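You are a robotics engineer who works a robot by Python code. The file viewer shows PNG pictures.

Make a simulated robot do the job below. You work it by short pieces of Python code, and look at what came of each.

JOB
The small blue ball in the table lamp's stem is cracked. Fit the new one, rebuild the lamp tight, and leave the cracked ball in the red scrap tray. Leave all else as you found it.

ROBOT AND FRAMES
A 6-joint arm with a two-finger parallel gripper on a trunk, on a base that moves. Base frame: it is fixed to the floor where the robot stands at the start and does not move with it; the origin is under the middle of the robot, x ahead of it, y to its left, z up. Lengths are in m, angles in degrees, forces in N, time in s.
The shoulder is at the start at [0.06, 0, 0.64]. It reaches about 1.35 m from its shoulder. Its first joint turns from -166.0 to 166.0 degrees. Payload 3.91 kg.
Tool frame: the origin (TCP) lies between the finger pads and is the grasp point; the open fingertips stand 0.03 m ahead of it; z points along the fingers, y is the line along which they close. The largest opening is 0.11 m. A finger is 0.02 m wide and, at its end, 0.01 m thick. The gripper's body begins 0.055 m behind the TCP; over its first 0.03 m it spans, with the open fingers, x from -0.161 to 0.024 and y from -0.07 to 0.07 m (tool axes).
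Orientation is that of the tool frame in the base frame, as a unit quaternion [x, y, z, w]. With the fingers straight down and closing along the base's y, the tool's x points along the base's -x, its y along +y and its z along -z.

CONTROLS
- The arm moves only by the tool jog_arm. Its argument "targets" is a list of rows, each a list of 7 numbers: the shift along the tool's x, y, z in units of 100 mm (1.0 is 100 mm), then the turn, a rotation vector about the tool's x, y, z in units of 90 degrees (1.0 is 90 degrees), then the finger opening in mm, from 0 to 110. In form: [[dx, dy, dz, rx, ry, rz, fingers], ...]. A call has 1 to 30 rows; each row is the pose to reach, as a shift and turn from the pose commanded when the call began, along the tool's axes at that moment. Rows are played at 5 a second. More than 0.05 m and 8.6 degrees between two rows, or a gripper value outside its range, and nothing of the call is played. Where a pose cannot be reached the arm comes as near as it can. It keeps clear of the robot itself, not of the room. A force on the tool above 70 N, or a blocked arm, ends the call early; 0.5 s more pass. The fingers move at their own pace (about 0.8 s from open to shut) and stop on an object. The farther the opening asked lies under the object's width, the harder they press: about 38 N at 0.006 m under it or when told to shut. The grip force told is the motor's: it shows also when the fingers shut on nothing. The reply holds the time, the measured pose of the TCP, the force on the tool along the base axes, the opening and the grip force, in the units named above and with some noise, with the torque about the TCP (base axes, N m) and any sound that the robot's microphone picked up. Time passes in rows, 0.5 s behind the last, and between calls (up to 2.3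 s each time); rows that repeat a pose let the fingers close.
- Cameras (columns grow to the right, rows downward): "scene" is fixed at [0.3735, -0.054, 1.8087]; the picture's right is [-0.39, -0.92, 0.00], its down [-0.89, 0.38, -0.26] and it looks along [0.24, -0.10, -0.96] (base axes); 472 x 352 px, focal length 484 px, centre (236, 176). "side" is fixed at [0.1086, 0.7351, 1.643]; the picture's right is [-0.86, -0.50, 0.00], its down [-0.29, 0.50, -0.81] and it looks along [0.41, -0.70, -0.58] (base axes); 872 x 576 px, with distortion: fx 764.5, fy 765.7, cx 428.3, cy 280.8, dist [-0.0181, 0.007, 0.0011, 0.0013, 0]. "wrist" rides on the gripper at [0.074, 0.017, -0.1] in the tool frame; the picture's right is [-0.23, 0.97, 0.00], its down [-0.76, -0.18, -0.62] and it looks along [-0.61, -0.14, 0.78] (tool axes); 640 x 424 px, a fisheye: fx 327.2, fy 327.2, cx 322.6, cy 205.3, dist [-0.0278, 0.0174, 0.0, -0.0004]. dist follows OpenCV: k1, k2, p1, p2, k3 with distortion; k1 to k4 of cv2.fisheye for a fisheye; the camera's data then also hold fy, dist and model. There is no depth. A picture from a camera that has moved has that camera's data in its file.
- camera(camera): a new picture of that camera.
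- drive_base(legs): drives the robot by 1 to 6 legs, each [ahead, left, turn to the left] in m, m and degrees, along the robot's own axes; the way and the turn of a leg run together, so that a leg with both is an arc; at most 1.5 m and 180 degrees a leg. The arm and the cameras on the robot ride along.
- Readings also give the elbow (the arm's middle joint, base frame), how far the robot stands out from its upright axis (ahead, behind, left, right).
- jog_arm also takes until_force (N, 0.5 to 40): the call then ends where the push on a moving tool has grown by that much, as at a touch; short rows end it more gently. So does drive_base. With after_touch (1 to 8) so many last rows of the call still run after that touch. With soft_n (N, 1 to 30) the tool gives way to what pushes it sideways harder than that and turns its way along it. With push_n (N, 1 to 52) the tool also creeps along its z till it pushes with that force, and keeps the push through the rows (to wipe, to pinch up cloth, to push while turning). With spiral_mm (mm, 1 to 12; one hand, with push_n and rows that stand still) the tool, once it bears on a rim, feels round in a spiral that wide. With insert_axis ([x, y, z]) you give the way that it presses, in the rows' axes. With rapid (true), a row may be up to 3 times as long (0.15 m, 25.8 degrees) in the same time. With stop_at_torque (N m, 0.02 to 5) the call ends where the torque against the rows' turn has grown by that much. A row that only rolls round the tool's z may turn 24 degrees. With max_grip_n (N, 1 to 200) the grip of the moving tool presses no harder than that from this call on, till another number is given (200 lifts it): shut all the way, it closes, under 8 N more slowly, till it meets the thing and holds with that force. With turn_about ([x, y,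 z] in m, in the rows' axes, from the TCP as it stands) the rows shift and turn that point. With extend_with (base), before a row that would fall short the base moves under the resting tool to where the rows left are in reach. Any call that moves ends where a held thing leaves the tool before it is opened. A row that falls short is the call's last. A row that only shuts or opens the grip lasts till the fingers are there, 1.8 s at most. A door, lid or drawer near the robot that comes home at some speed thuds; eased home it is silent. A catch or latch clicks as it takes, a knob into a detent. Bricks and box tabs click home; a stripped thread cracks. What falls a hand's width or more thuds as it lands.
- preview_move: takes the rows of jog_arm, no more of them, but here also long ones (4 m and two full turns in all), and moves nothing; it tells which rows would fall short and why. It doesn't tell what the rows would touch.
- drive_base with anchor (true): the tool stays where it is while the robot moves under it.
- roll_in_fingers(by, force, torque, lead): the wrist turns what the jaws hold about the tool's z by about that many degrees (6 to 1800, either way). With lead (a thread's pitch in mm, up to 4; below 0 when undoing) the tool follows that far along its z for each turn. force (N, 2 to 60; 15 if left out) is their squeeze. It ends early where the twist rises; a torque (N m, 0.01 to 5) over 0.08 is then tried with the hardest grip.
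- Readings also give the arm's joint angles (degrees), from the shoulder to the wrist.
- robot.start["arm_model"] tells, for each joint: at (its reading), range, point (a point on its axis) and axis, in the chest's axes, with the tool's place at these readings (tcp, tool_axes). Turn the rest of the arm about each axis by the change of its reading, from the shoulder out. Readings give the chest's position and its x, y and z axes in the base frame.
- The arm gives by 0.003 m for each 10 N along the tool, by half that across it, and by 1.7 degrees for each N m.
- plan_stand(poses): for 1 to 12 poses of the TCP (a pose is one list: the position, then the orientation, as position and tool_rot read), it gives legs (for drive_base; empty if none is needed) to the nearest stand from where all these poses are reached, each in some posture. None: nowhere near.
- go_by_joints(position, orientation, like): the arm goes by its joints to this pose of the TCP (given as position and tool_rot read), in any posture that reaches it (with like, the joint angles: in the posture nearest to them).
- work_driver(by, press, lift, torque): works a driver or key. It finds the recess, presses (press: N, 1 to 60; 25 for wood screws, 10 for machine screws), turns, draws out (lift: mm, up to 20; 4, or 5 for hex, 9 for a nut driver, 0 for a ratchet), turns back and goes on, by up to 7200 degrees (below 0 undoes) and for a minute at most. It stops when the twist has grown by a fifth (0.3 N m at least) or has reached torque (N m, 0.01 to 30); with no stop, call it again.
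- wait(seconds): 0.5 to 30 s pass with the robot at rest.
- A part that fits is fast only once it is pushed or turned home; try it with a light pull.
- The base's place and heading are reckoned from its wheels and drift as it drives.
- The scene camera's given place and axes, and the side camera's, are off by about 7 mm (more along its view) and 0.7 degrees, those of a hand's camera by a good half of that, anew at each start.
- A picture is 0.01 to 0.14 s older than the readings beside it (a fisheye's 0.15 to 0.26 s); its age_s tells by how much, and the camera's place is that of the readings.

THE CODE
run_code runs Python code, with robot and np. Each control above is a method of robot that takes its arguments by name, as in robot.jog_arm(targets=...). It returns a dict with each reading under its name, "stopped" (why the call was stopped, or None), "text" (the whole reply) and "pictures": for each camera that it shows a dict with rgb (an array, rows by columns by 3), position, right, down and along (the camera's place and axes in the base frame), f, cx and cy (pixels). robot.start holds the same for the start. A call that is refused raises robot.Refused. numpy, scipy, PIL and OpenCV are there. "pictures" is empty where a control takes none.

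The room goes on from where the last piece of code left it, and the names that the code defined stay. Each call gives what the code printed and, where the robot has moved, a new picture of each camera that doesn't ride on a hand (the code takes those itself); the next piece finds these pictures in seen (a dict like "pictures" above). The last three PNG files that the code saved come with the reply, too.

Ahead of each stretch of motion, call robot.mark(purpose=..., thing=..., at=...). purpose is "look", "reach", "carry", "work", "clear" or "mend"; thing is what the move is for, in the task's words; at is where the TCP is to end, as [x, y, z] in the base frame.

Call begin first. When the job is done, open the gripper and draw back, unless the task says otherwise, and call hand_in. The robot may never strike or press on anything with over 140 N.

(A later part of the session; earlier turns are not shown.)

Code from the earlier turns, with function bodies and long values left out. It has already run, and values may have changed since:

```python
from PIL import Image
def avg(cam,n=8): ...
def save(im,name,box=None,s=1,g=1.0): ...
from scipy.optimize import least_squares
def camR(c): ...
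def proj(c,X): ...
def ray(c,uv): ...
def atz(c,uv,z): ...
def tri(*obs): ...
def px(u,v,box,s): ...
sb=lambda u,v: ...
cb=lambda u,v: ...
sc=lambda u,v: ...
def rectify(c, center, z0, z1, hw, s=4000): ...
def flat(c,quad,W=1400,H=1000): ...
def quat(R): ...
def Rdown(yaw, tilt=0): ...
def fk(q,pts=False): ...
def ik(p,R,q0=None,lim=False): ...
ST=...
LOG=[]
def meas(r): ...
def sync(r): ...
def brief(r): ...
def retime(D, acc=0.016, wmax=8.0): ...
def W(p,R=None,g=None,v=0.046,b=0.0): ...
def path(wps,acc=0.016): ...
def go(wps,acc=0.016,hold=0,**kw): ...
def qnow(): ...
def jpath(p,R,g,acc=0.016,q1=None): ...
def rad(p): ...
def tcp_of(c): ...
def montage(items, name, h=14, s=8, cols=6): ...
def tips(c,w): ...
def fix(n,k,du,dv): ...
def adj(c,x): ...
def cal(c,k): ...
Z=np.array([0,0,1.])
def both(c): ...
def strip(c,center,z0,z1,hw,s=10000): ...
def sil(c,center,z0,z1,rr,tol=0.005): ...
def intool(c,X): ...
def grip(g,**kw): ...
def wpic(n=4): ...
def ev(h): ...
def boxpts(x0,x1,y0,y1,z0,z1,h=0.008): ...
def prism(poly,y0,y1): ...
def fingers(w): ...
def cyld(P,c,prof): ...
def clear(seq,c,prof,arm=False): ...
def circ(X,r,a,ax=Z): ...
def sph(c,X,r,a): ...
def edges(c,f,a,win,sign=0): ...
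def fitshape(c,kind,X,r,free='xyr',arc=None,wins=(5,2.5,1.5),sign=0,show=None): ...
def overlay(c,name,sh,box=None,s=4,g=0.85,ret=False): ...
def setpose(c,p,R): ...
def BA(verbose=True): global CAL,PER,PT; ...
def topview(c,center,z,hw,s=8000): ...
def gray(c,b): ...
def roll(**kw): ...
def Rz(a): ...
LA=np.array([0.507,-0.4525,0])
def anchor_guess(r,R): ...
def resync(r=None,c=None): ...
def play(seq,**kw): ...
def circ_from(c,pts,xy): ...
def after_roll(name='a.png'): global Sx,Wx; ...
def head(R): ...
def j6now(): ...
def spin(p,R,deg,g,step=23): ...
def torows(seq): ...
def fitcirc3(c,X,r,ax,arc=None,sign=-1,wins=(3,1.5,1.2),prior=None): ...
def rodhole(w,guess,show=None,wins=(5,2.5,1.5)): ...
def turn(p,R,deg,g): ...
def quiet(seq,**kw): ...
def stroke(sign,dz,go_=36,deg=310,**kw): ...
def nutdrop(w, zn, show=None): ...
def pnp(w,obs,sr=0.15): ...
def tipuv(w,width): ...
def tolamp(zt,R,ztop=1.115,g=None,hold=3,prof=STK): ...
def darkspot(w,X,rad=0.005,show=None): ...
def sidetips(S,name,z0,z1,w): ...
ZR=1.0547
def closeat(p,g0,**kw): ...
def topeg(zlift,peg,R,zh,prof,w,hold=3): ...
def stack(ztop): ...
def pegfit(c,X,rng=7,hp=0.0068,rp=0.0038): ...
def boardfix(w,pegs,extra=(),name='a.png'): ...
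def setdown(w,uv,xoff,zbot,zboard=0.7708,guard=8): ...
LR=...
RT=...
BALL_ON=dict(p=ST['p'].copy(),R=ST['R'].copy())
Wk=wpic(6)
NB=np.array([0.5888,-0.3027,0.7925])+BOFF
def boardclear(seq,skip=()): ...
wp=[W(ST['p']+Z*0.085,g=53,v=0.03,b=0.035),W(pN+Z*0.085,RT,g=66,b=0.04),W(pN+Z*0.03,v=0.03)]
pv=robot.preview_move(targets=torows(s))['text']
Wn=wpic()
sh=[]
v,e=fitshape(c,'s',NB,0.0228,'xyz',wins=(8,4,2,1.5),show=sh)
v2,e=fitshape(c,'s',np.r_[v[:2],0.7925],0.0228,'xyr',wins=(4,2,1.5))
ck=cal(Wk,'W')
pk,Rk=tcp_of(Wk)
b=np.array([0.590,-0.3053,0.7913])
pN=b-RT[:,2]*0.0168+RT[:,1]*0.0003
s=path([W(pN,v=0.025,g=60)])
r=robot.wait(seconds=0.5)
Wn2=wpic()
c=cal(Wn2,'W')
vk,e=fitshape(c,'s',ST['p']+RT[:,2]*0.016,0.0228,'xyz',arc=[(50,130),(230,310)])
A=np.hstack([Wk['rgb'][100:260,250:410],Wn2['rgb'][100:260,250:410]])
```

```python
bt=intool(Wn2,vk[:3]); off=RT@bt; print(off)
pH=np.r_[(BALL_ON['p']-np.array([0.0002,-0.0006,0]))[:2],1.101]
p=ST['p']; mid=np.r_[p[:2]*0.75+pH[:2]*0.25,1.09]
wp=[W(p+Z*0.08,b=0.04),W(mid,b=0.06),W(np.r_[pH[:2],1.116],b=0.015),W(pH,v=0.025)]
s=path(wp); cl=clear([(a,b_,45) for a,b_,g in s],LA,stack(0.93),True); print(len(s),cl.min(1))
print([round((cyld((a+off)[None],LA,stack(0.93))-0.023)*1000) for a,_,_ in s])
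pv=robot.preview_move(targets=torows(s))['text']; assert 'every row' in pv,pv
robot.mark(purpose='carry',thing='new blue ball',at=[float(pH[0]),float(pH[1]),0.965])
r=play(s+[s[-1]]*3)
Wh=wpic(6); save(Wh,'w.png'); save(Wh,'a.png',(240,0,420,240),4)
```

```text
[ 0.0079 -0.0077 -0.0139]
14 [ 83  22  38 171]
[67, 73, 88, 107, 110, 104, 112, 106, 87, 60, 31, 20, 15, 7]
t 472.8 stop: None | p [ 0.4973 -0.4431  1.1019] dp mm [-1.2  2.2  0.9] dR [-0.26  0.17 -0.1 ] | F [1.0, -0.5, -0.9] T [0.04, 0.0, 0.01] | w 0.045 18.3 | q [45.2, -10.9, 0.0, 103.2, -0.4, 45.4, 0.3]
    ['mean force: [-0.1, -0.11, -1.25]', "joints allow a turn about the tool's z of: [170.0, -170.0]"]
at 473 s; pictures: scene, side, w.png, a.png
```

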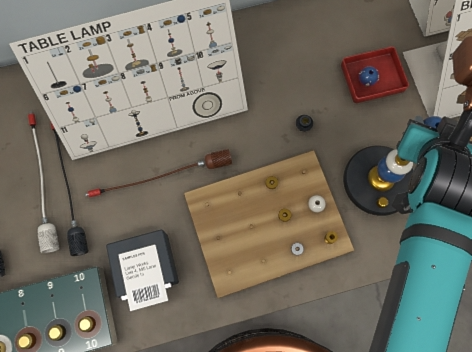

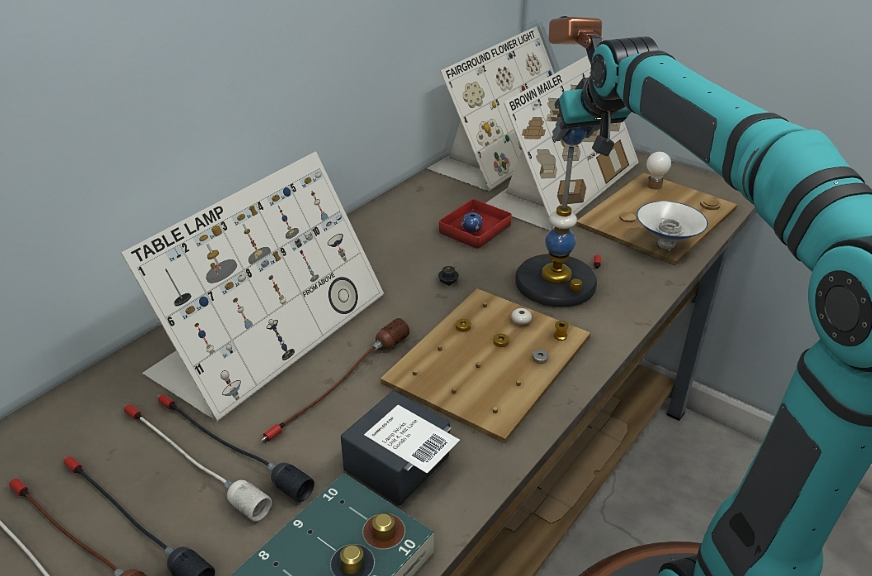

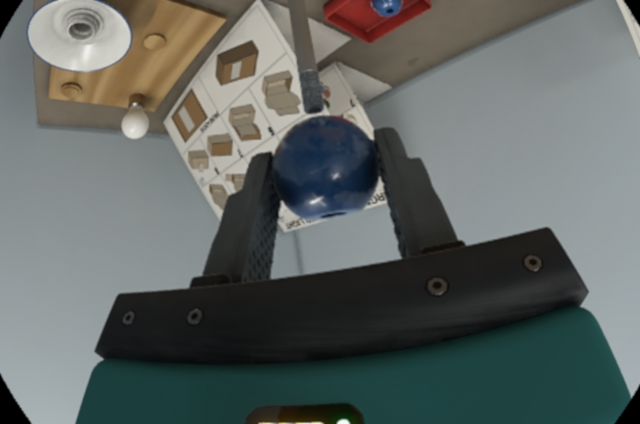

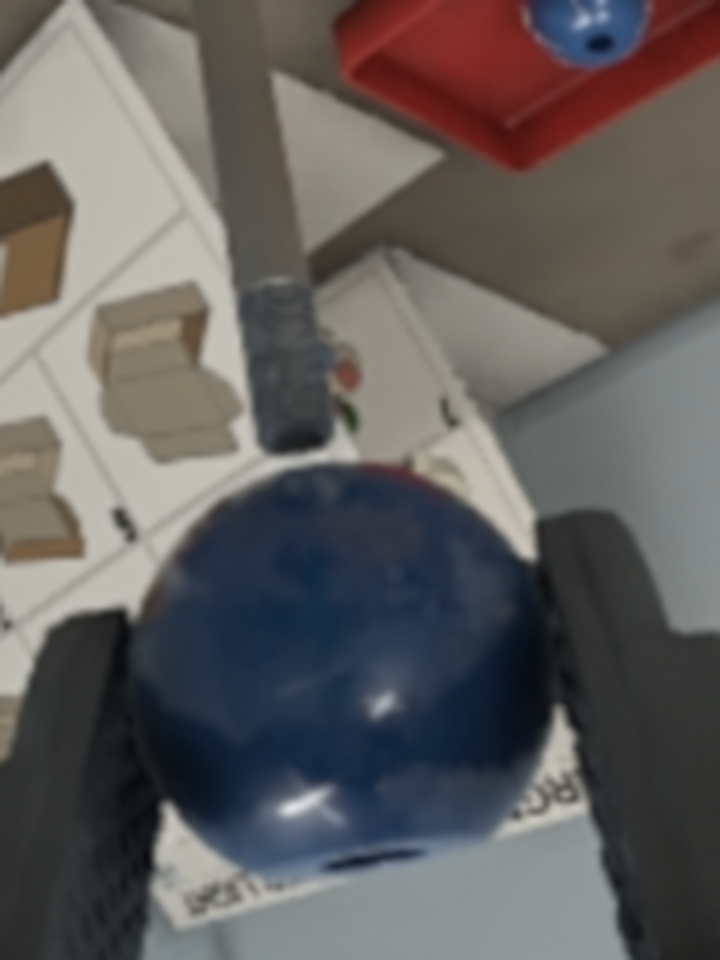

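```python
c=cal(Wh,'W'); sh=[]
vb,e=fitshape(c,'s',ST['p']+off,0.0228,'xyz',arc=[(30,60),(120,150),(205,335)],show=sh); print('ball',vb,e,intool(Wh,vb[:3]))
vb2,e=fitshape(c,'s',ST['p']+off,0.0228,'xyz',arc=[(25,155),(210,240),(300,330)],show=sh); print('ball',vb2,e,intool(Wh,vb2[:3]))
overlay(c,'a.png',sh[:1],s=7); overlay(c,'b.png',sh[1:],s=7)
for z0,z1 in[(1.04,1.052),(1.01,1.03),(0.99,1.01)]: print(z0,sil(c,LR,z0,z1,0.0047,0.003))
Sh=avg('side',16); save(Sh,'c.png',(545,110,600,175),14)
```

```text
ball [ 0.5064 -0.4529  1.0865  0.0228] 0.22 [0.0016 0.0003 0.018 ]
ball [ 0.5071 -0.4537  1.086   0.0228] 0.24 [0.0011 0.0002 0.0192]
1.04 (array([ 0.5068, -0.4547,  0.    ]), np.float64(0.009199999999999944))
1.01 (array([ 0.5068, -0.4547,  0.    ]), np.float64(0.009299999999999944))
0.99 (array([ 0.5068, -0.4547,  0.    ]), np.float64(0.009199999999999944))
at 473 s; pictures: a.png, b.png, c.png
```

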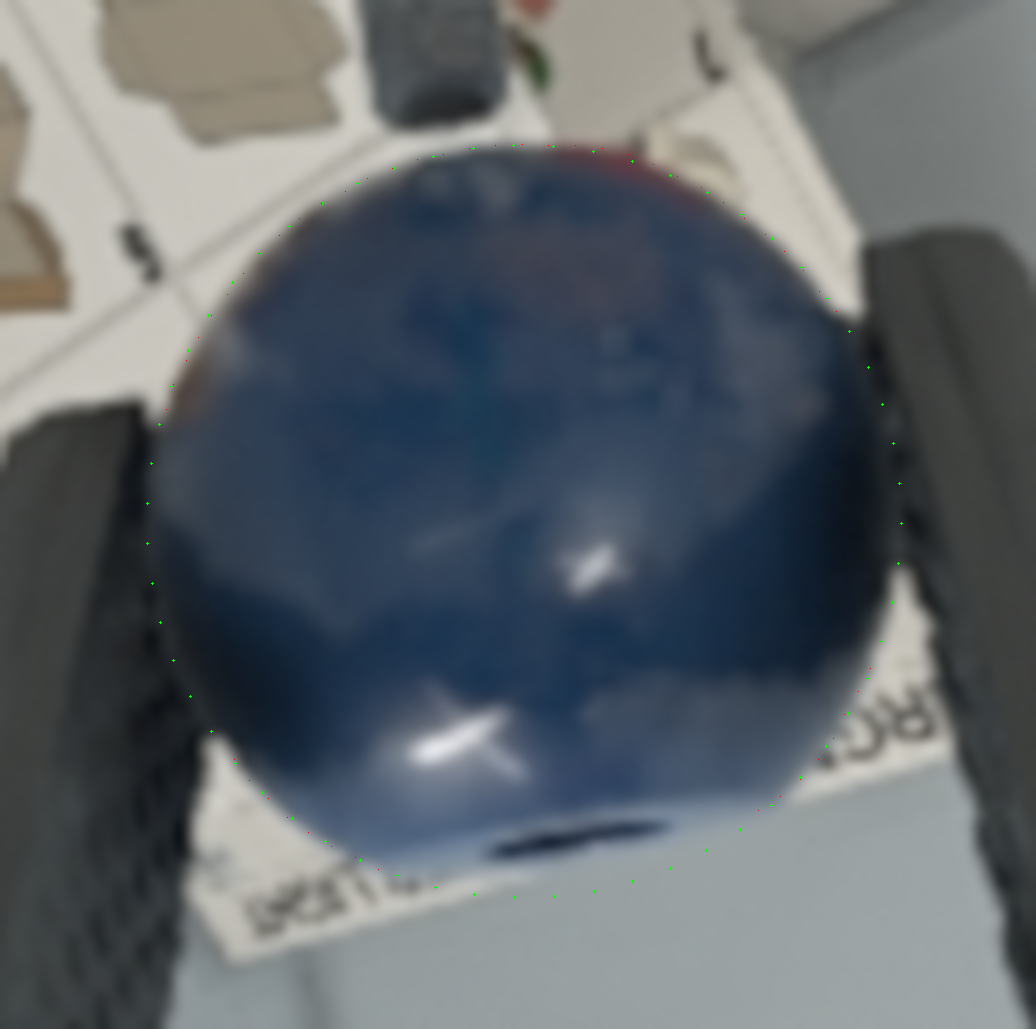

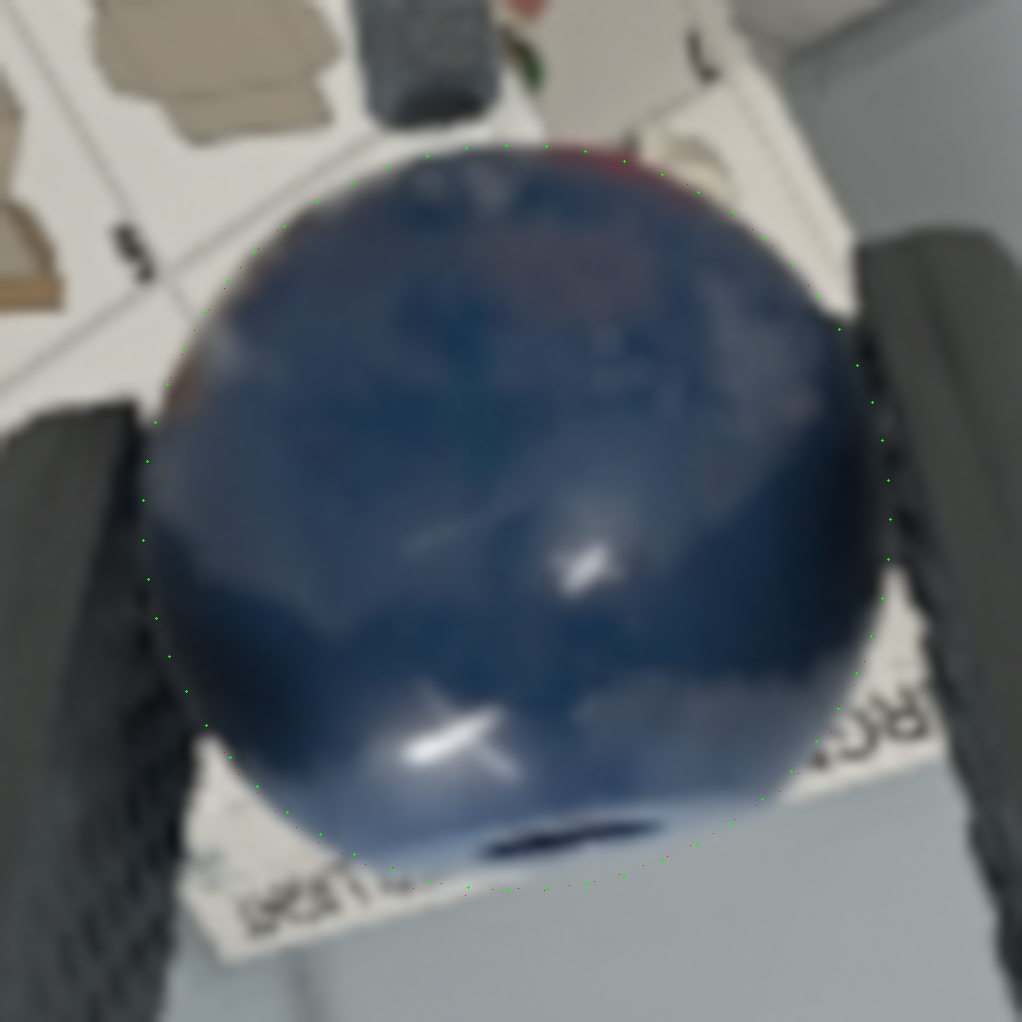

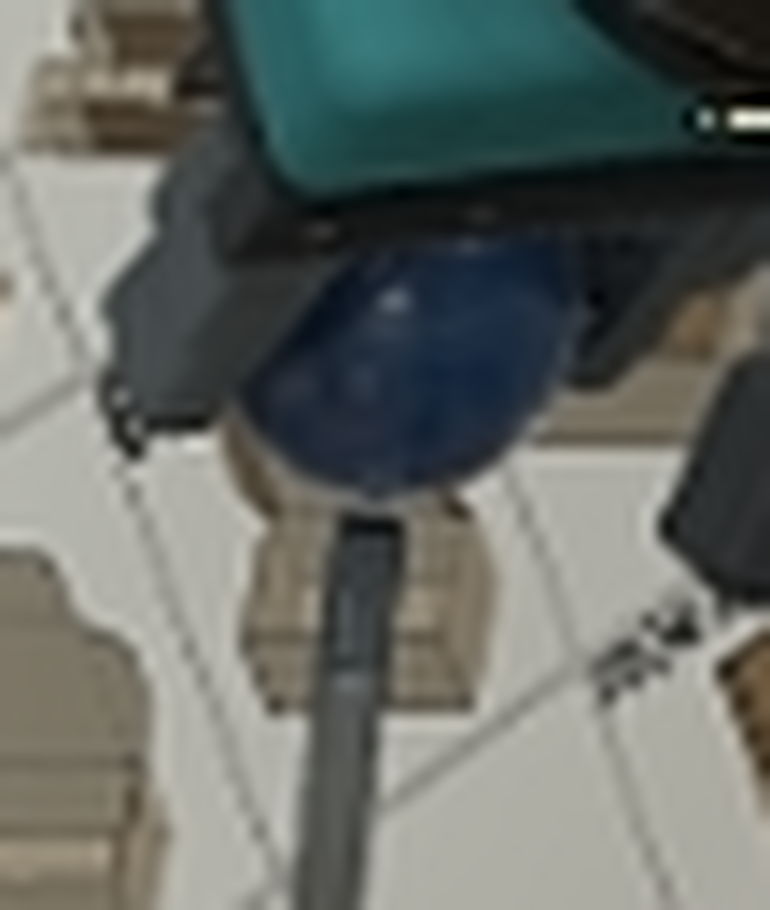

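```python
cs=cal(Sh,'S'); 
for z0,z1 in[(1.035,1.05),(1.01,1.03),(0.99,1.01),(0.96,0.99)]: print('side rod',z0,sil(cs,LA,z0,z1,0.0047,0.003))
d=LA+Z*1.087-cs['position']; d/=np.linalg.norm(d); lat=np.cross(d,Z); lat/=np.linalg.norm(lat); up=np.cross(lat,d); print(lat)
def fitside(X,arc,R_=0.0228,show=None):
    a=np.radians(np.concatenate([np.arange(p,q,5) for p,q in arc])); X=X.copy()
    for w in(2.5,1.5,1.2):
        E,nn,g=edges(cs,lambda a:sph(cs,X,R_,a),a,w,0)
        f=lambda x:((proj(cs,sph(cs,X+lat*x[0]+up*x[1],R_,a))-E)*nn).sum(1)
        s_=least_squares(f,[0,0],loss='cauchy',f_scale=0.2,x_scale=0.001); X=X+lat*s_.x[0]+up*s_.x[1]
    if show is not None: show.append((proj(cs,sph(cs,X,R_,np.linspace(0,6.28,60))),E))
    return X,np.median(np.abs(s_.fun))
sh=[]
X,e=fitside(LA+Z*1.087,[(215,330)],show=sh); print(X,e,(X-LA)@lat)
X,e=fitside(LA+Z*1.087,[(30,145)],show=sh); print(X,e,(X-LA)@lat)
overlay(cs,'a.png',sh[:1],s=14); overlay(cs,'b.png',sh[1:],s=14)
sh=[]; c,u=darkspot(Wh,LR+Z*ZR,show=sh); print('rod top',atz(c,u,ZR)); overlay(c,'c.png',sh,s=14)
```

```text
side rod 1.035 (array([ 0.5065, -0.4527,  0.    ]), np.float64(0.009399999999999943))
side rod 1.01 (array([ 0.5066, -0.4526,  0.    ]), np.float64(0.009199999999999944))
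side rod 0.99 (array([ 0.5064, -0.4527,  0.    ]), np.float64(0.009299999999999944))
side rod 0.96 (array([ 0.5064, -0.4527,  0.    ]), np.float64(0.009299999999999944))
[-0.9477 -0.3192  0.    ]
[ 0.5058 -0.4521  1.0852] 0.18620757871747914 0.0009886034427353174
[ 0.5073 -0.4527  1.0876] 0.3620641908339728 -0.00026507906869757984
rod top [ 0.5082 -0.4561  1.0547]
at 473 s; pictures: a.png, b.png, c.png
```

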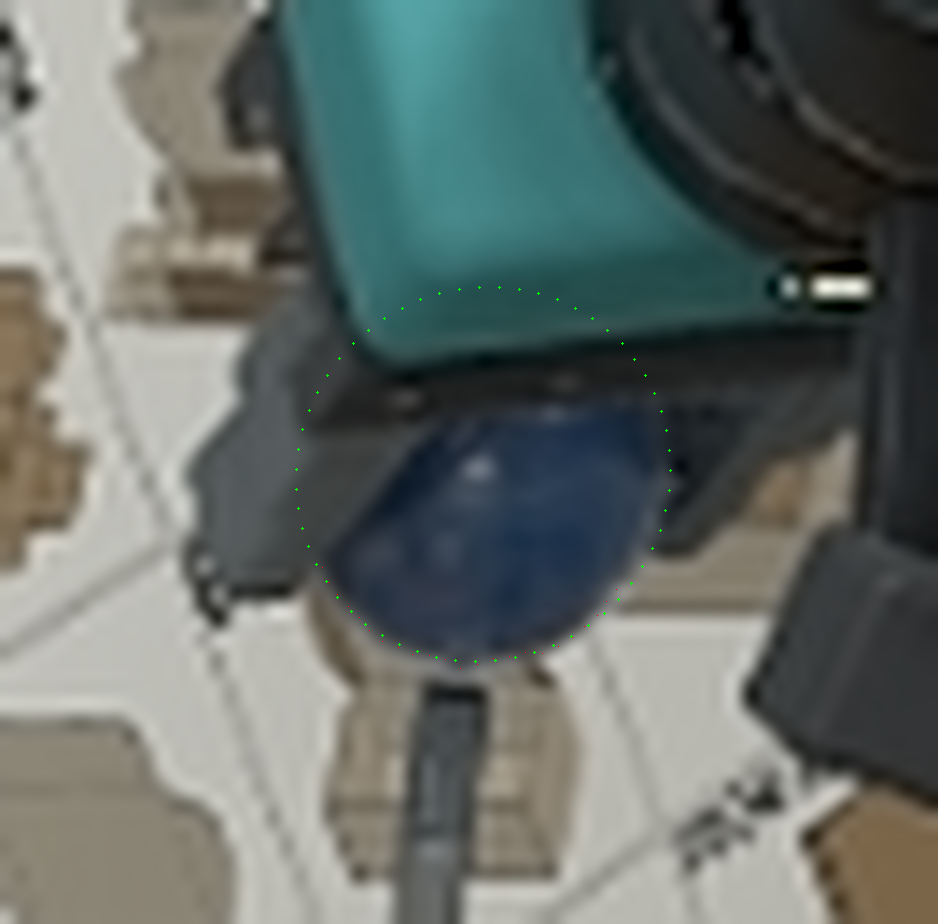

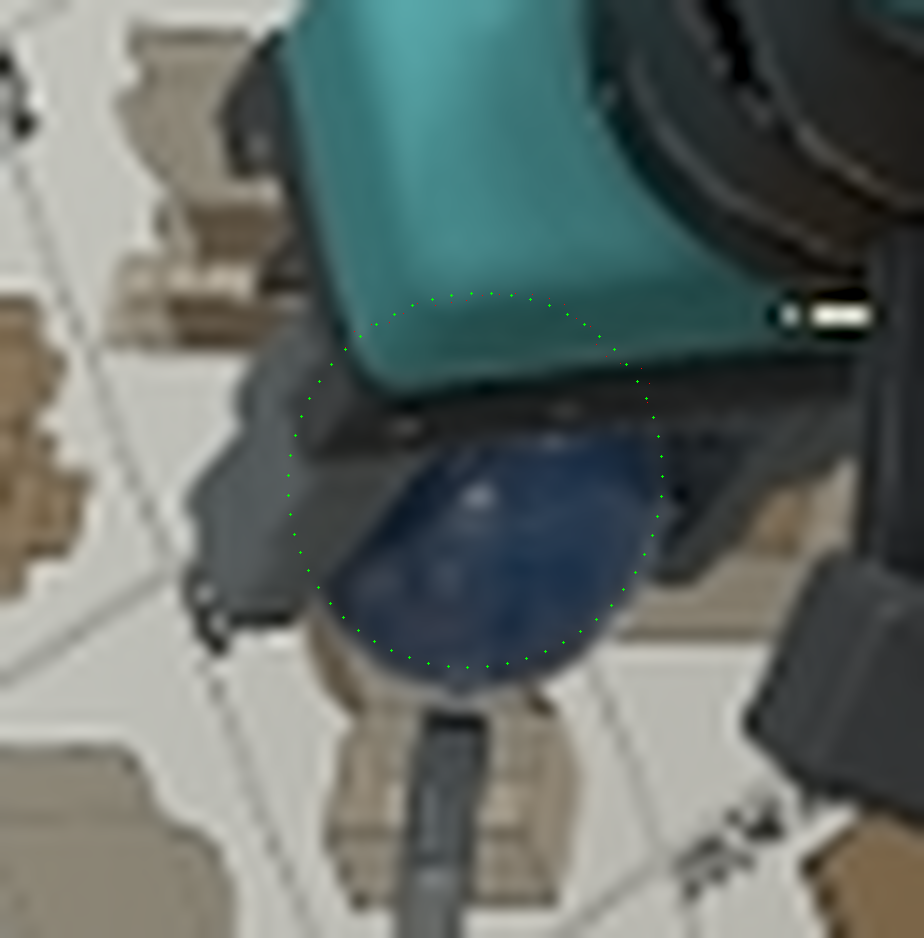

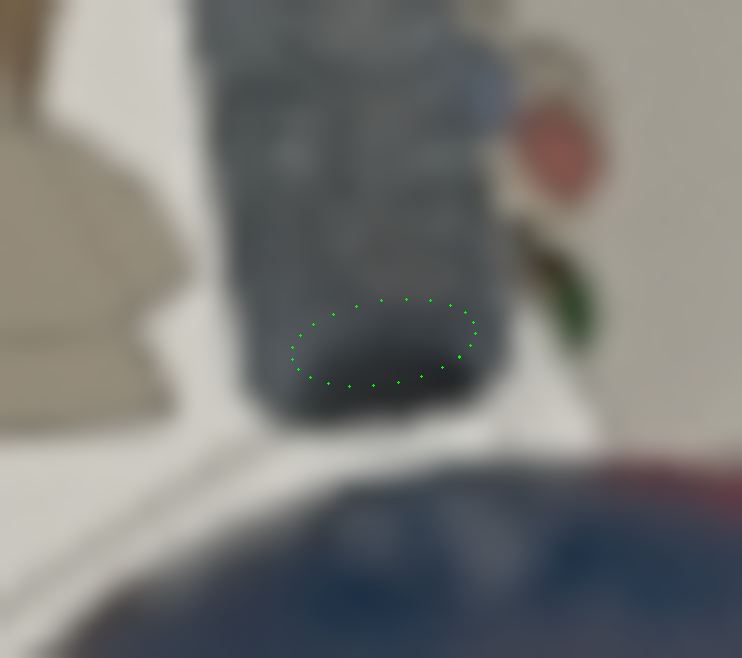

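```python
for l in LOG[-12:]: print(l['t'],l['position'],l['gripper_width'])
print(Wk['rep'][0],tcp_of(Wk)[0],Wh['rep'][0],tcp_of(Wh)[0])
Ch=avg('scene',16); cc=cal(Ch,'C'); print(proj(cc,LA+Z*1.086),proj(cc,LA+Z*ZR))
save(Ch,'a.png',(405,100,460,155),14)
sh=[]; v,e=fitshape(c,'c',np.array([0.5082,-0.4561,ZR]),0.0046,'xy',arc=[(-125,20)],wins=(3,2,1.5),show=sh); print(v,e); overlay(c,'b.png',sh,s=14)
```

```text
447.2 [0.5938, -0.2294, 0.8156] 0.0269
448.5 [0.5945, -0.227, 0.8058] 0.0269
449.1 [0.5946, -0.227, 0.8054] 0.042
453.2 [0.4995, -0.4439, 0.964] 0.0638
454.7 [0.4996, -0.4444, 0.9638] 0.0448
459.6 [0.738, -0.5311, 0.838] 0.0448
461.7 [0.7378, -0.5308, 0.7971] 0.0448
462.9 [0.7383, -0.531, 0.7947] 0.0448
463.6 [0.7385, -0.5306, 0.7949] 0.0527
466.8 [0.5808, -0.2954, 0.8358] 0.0657
468.8 [0.5813, -0.296, 0.8067] 0.045
472.8 [0.4973, -0.4431, 1.1019] 0.045
[ 0.4998 -0.4454  0.9646] [ 0.4987 -0.4459  0.9637] [ 0.4985 -0.4432  1.1013] [ 0.4985 -0.4453  1.101 ]
[434.3627 128.2793] [427.0565 135.0674]
[ 0.5091 -0.4577  1.0547  0.0046] 0.14
at 473 s; pictures: a.png, b.png
```

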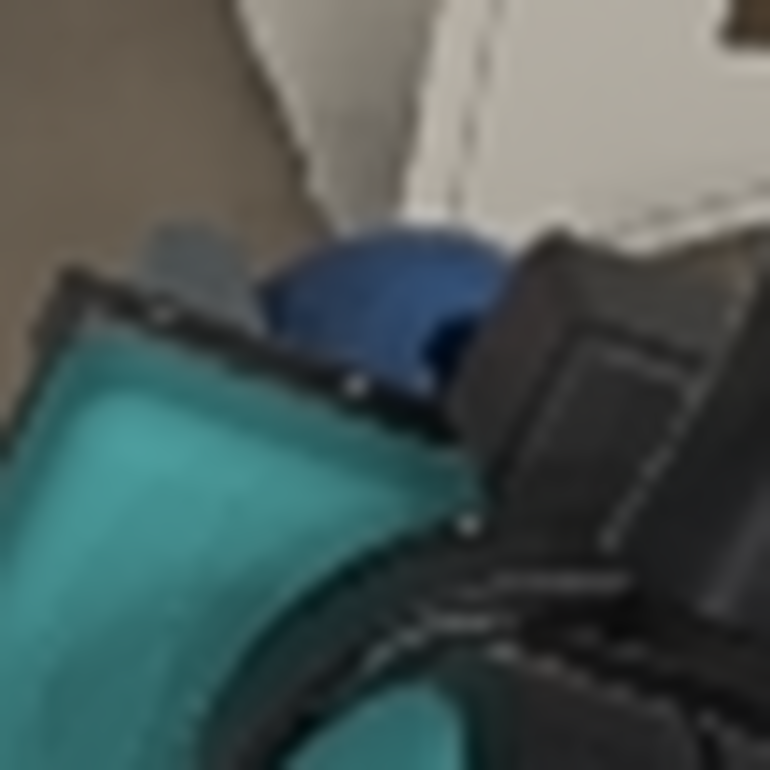

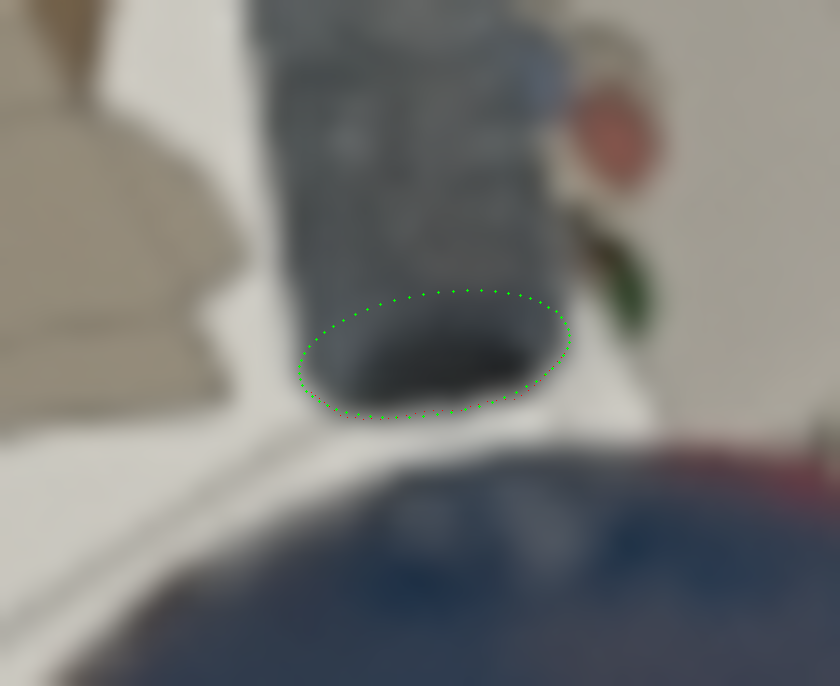

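```python
names=[k for k,v in list(globals().items()) if isinstance(v,dict) and 'rgb' in v and np.shape(v['rgb'])[:2]==(352,472)]; print(names)
def jointfit(obs,X,R_):
    X=X.copy()
    for w in(2.5,1.5,1.2):
        EE=[]
        for cam,arc in obs:
            a=np.radians(np.concatenate([np.arange(p,q,5) for p,q in arc])); E,nn,g=edges(cam,lambda a:sph(cam,X,R_,a),a,w,0); EE.append((cam,a,E,nn))
        f=lambda x:np.concatenate([((proj(cam,sph(cam,x,R_,a))-E)*nn).sum(1) for cam,a,E,nn in EE])
        s_=least_squares(f,X,loss='cauchy',f_scale=0.2,x_scale=0.001); X=s_.x
    return X,np.median(np.abs(s_.fun)),EE
print(np.round(proj(cc,sph(cc,LA+Z*1.086,0.0228,np.radians(np.arange(0,360,30)))),1))
```

```text
['C0', 'C1', 'C2', 'C8', 'C13', 'C18', 'C21', 'Ch', 'cc']
[[445.1 138.2]
 [449.2 131.8]
 [449.4 124.3]
 [445.5 117.9]
 [438.6 114.4]
 [430.7 114.6]
 [423.8 118.4]
 [419.8 124.9]
 [419.6 132.2]
 [423.4 138.4]
 [430.1 142. ]
 [438.1 142. ]]
at 473 s; pictures: none, as the robot has not moved
```

```python
for R_ in(0.0225,0.0228,0.0231):
    X,e,EE=jointfit([(cc,[(110,180)]),(cs,[(215,330)])],LA+Z*1.085,R_); print(R_,X,e)
X,e,EE=jointfit([(cc,[(110,180)]),(cs,[(215,330)])],LA+Z*1.085,0.0228)
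an=np.linspace(0,6.28,60)
overlay(cc,'a.png',[(proj(cc,sph(cc,X,0.0228,an)),EE[0][2]),(proj(cc,circ(X+Z*0.0205,0.0052,an[::3])),None)],s=14)
A=[]
for k in['C13','C18','C21']:
    c_=cal(globals()[k],'C'); A.append(overlay(c_,'',[(proj(c_,circ(LA+Z*ZR,0.0047,an[::4])),None)],box=(410,120,445,155),s=10,ret=True))
Image.fromarray(np.hstack(A)).save('b.png')
sh=[];print(fitshape(cc,'s',LA+Z*0.868,0.03,'xyr',show=sh,wins=(3,2,1.5)),fitshape(cs,'s',LA+Z*0.868,0.03,'xzr',wins=(3,2,1.5))); overlay(cc,'c.png',sh,s=10)
```

```text
0.0225 [ 0.5052 -0.45    1.0858] 0.11536238839326547
0.0228 [ 0.5048 -0.4493  1.0865] 0.1328492650620324
0.0231 [ 0.5044 -0.4488  1.0871] 0.12869196740402303
(array([ 0.5055, -0.4486,  0.868 ,  0.0292]), 0.26) (array([ 0.5067, -0.4525,  0.8595,  0.0281]), 0.12)
at 473 s; pictures: a.png, b.png, c.png
```

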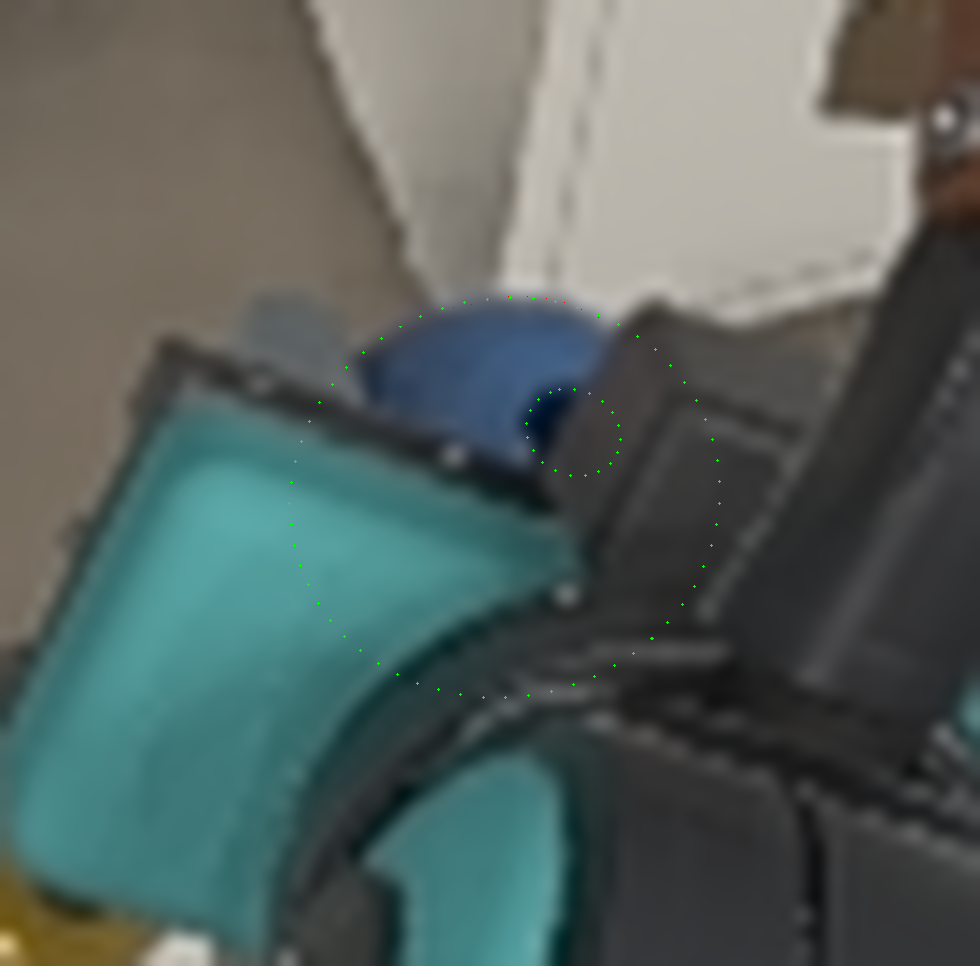

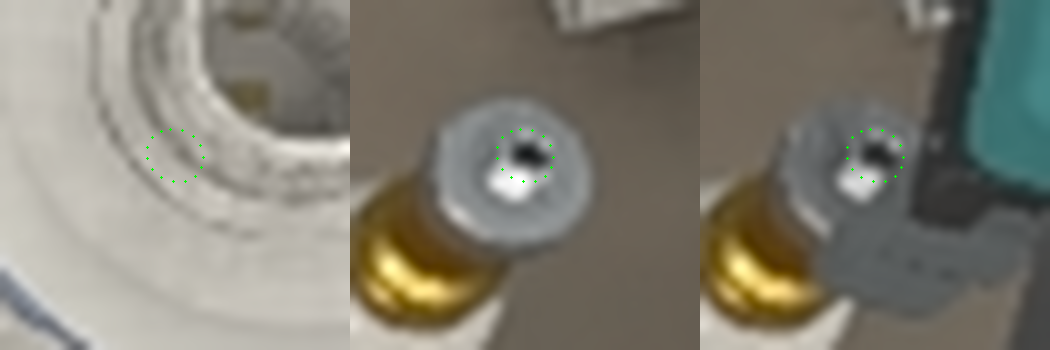

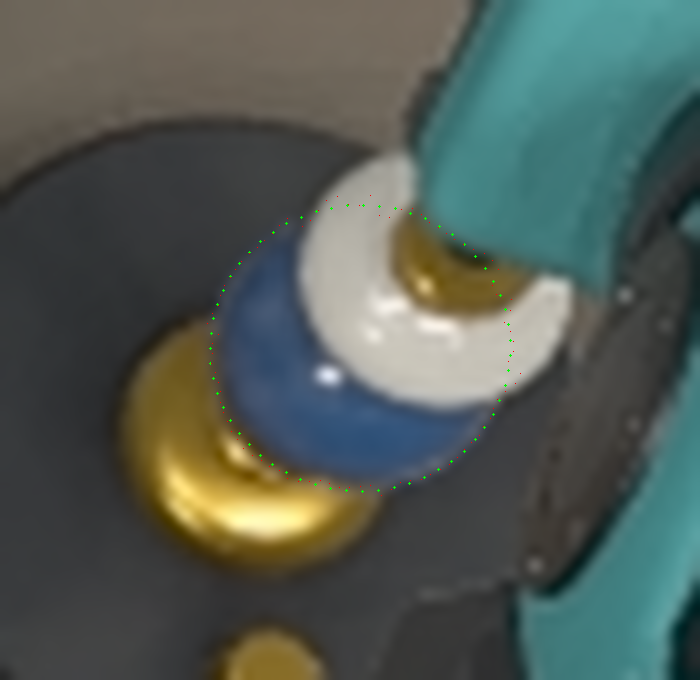

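```python
p=ST['p']+np.array([0.0016,-0.003,0])
wp=[W(p-Z*0.005,v=0.008),W(p-Z*0.020,v=0.008),W([p[0],p[1],0.972],v=0.025),W([p[0],p[1],0.9635],v=0.005)]
s=path(wp); print(len(s))
r=play(s,until_force=3.5); print(ST['p'])
Wx=wpic(); save(Wx,'w.png')
```

```text
10
t 474.2 stop: stopped in row 3: the force on the tool changed by as much as was asked; the commanded pose now lies on the row's line, as far along as the tool got | p [ 0.4999 -0.4451  1.0899] dp mm [ -0.2   3.2 126.4] dR [-0.16  0.12 -0.06] | F [-0.3, 1.1, -0.7] T [0.03, 0.03, 0.03] | w 0.045 18.5 | q [45.5, -10.5, 0.0, 104.0, -0.1, 44.3, 0.0]
    ["joints allow a turn about the tool's z of: [170.0, -170.0]", "stopped in row 3: the force on the tool changed by as much as was asked; the commanded pose now lies on the row's line, as far along as the tool got"]
[ 0.5001 -0.4483  1.0899]
at 474 s; pictures: scene, side, w.png
```

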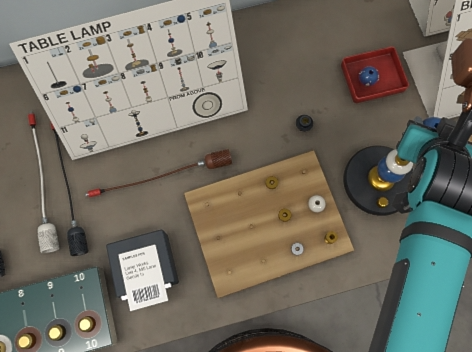

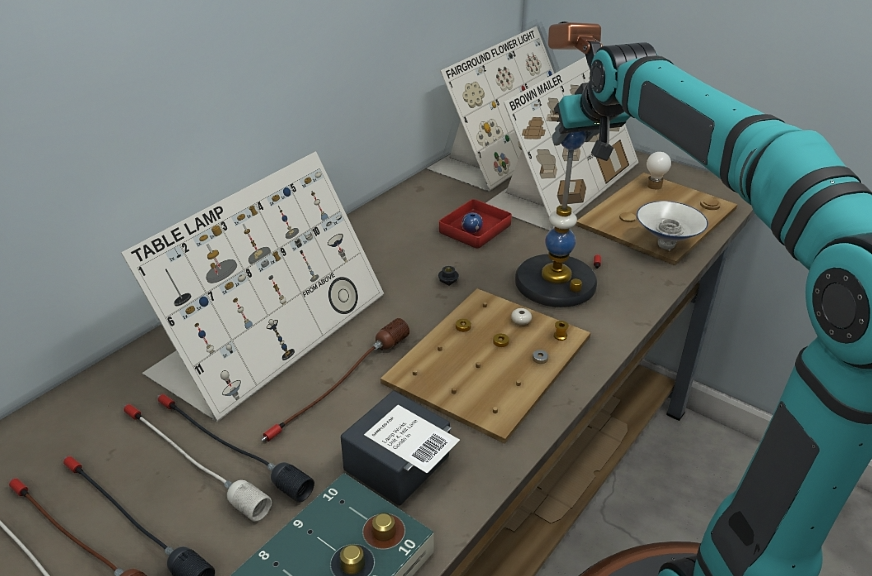

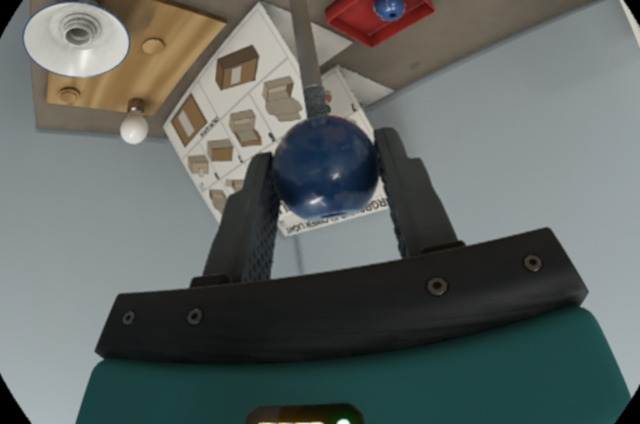

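```python
r=robot.wait(seconds=1.0); print(r['position'],r['force'],r['wrist_torque'])
Wx=wpic(8); Sx=avg('side',16); Cx=avg('scene',16); c=cal(Wx,'W'); cs=cal(Sx,'S'); cc=cal(Cx,'C'); print(Wx['rep'][0])
vb,e=fitshape(c,'s',ST['p']+off,0.0228,'xyz',arc=[(30,60),(120,150),(205,255),(285,335)]); print('ball',vb,e,intool(Wx,vb[:3]))
rod=sil(c,LR,1.01,1.04,0.0047,0.003)[0]; d=rod-c['position']; d[2]=0; d/=np.linalg.norm(d); rw=np.array([d[1],-d[0],0]); print('rod',rod,'ball-rod lateral',(vb[:3]-rod)@rw,rw)
for R_ in(0.0225,0.0228):
    X,e,EE=jointfit([(cc,[(110,180)]),(cs,[(215,255),(285,330)])],LA+Z*1.075,R_); print(R_,X,e)
print(sil(cs,LA,1.01,1.04,0.0047,0.003))
A=np.hstack([Wh['rgb'][90:240,255:395],Wx['rgb'][90:240,255:395]]); save(A,'a.png',None,4.5)
an=np.linspace(0,6.28,60)
overlay(cc,'b.png',[(proj(cc,sph(cc,X,0.0228,an)),EE[0][2]),(proj(cc,circ(X+Z*0.0205,0.0052,an[::3])),None)],s=14)
overlay(cs,'c.png',[(proj(cs,sph(cs,X,0.0228,an)),EE[1][2])],s=14)
```

```text
[0.4999, -0.4452, 1.0901] [0.0, -0.2, -0.6] [0.01, 0.0, 0.01]
[ 0.5008 -0.4463  1.0914]
ball [ 0.5078 -0.4557  1.0756  0.0228] 0.26 [0.0016 0.0003 0.0178]
rod [ 0.5073 -0.4543  0.    ] ball-rod lateral 0.00042909064201956194 [-0.7843 -0.6204  0.    ]
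0.0225 [ 0.5071 -0.4538  1.0753] 0.08412500262396705
0.0228 [ 0.5067 -0.4531  1.0761] 0.086498021251258
(array([ 0.5066, -0.4526,  0.    ]), np.float64(0.009399999999999943))
at 475 s; pictures: scene, side, a.png, b.png, c.png
```

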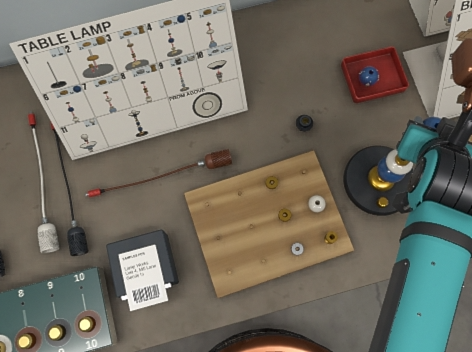

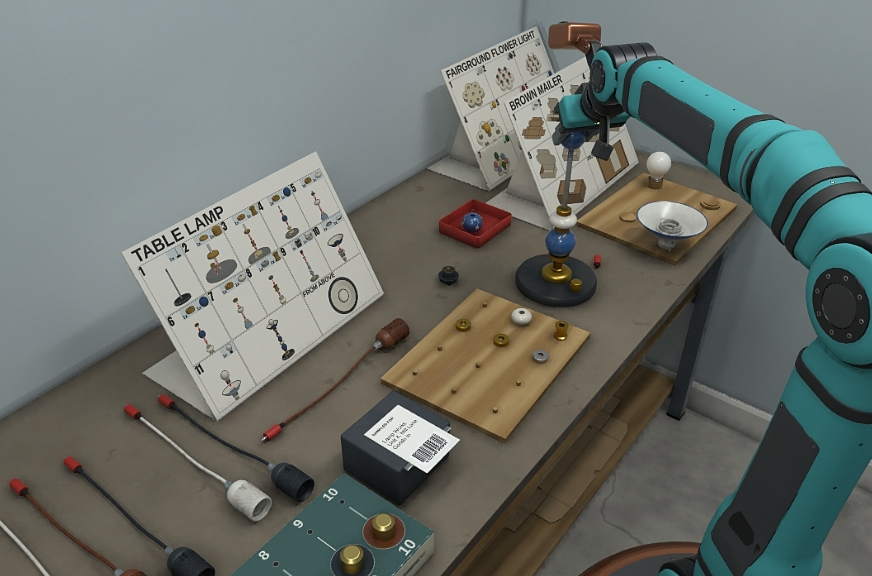

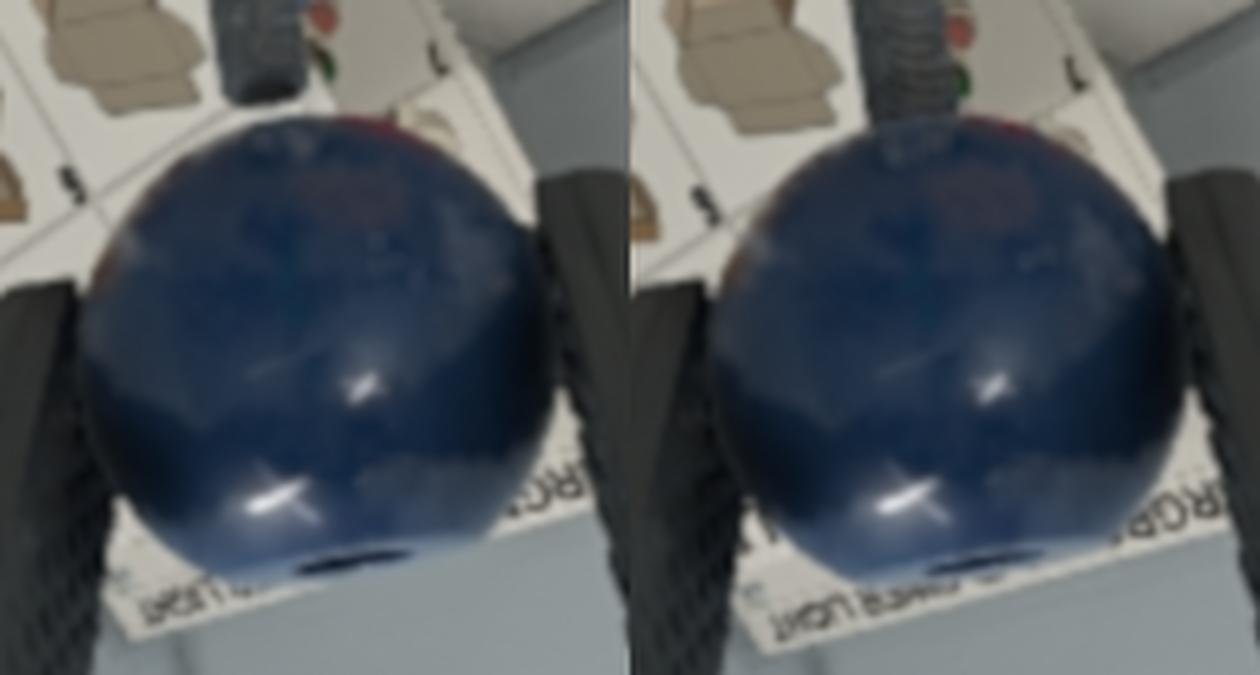

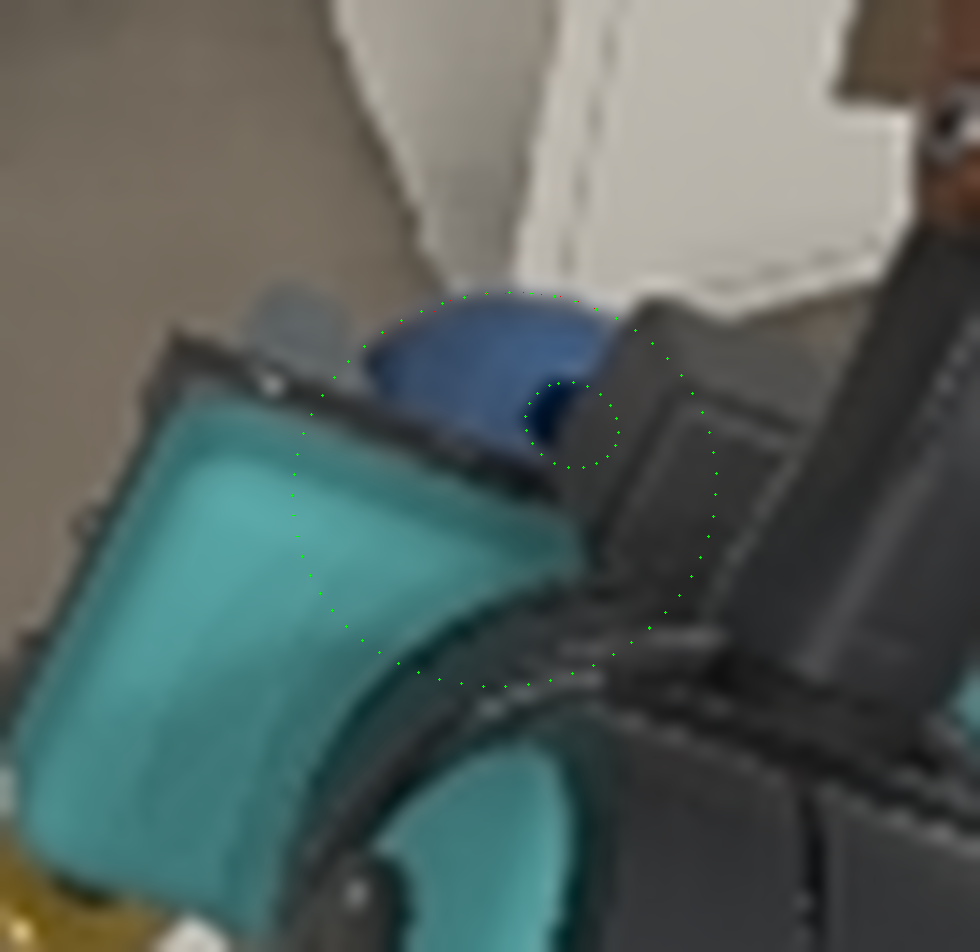

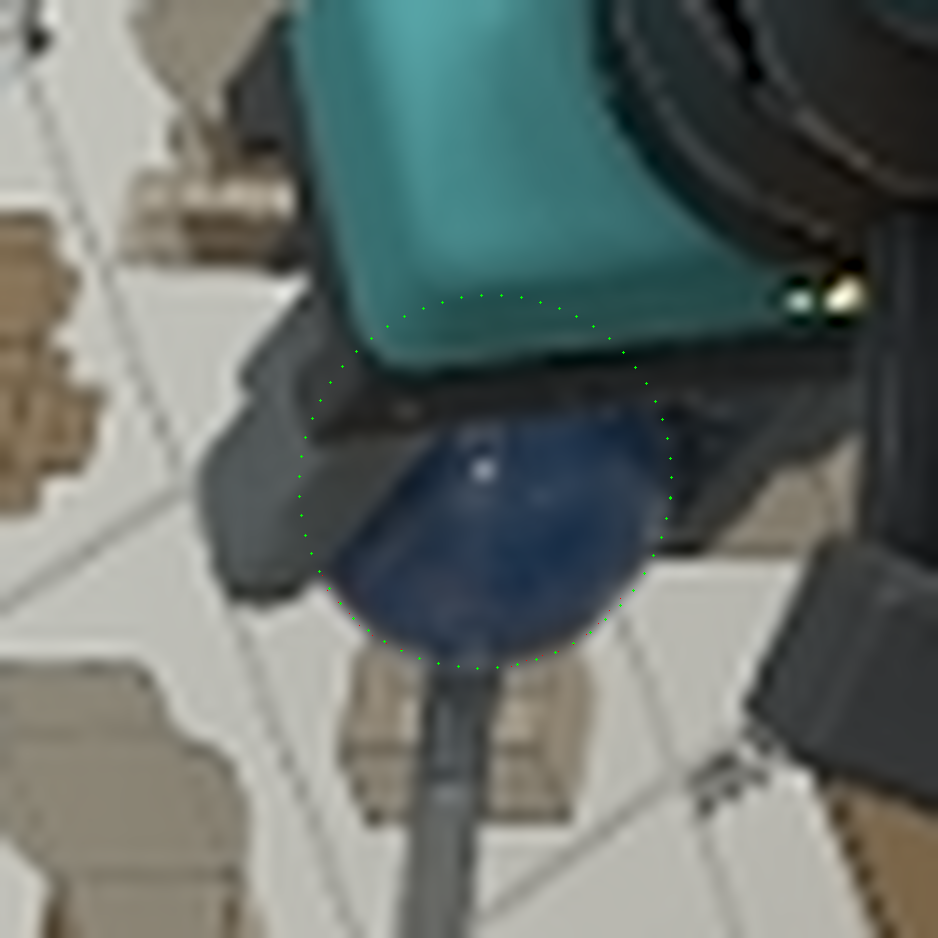

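```python
p=ST['p']+np.array([0.0001,0.0006,0])
seq=[(p,RT,0),(p-Z*0.001,RT,0),(p-Z*0.0025,RT,0),(p-Z*0.005,RT,0),(p-Z*0.009,RT,0),(p-Z*0.016,RT,0)]
pe=np.array([p[0]-0.0003,p[1]+0.0006,0.9635])
for u in np.linspace(0,1,5)[1:]: seq.append(((p-Z*0.016)*(1-u)+(pe+Z*0.008)*u,RT,0))
seq+=[(pe+Z*z_,RT,0) for z_ in(0.005,0.003,0.0015,0)]
r=play(seq,until_force=5); print(ST['p'])
Wx=wpic(); save(Wx,'w.png')
```

```text
t 476.8 stop: stopped in row 5: the force on the tool changed by as much as was asked; the commanded pose now lies on the row's line, as far along as the tool got | p [ 0.5003 -0.4459  1.0894] dp mm [  0.4   1.2 125.9] dR [-0.06  0.08 -0.02] | F [-0.6, 1.6, -1.8] T [0.06, 0.06, 0.01] | w 0.045 18.4 | q [45.5, -10.5, 0.0, 104.1, 0.0, 44.3, -0.2]
    ["joints allow a turn about the tool's z of: [170.0, -170.0]", "stopped in row 5: the force on the tool changed by as much as was asked; the commanded pose now lies on the row's line, as far along as the tool got"]
[ 0.5002 -0.4477  1.0894]
at 477 s; pictures: scene, side, w.png
```

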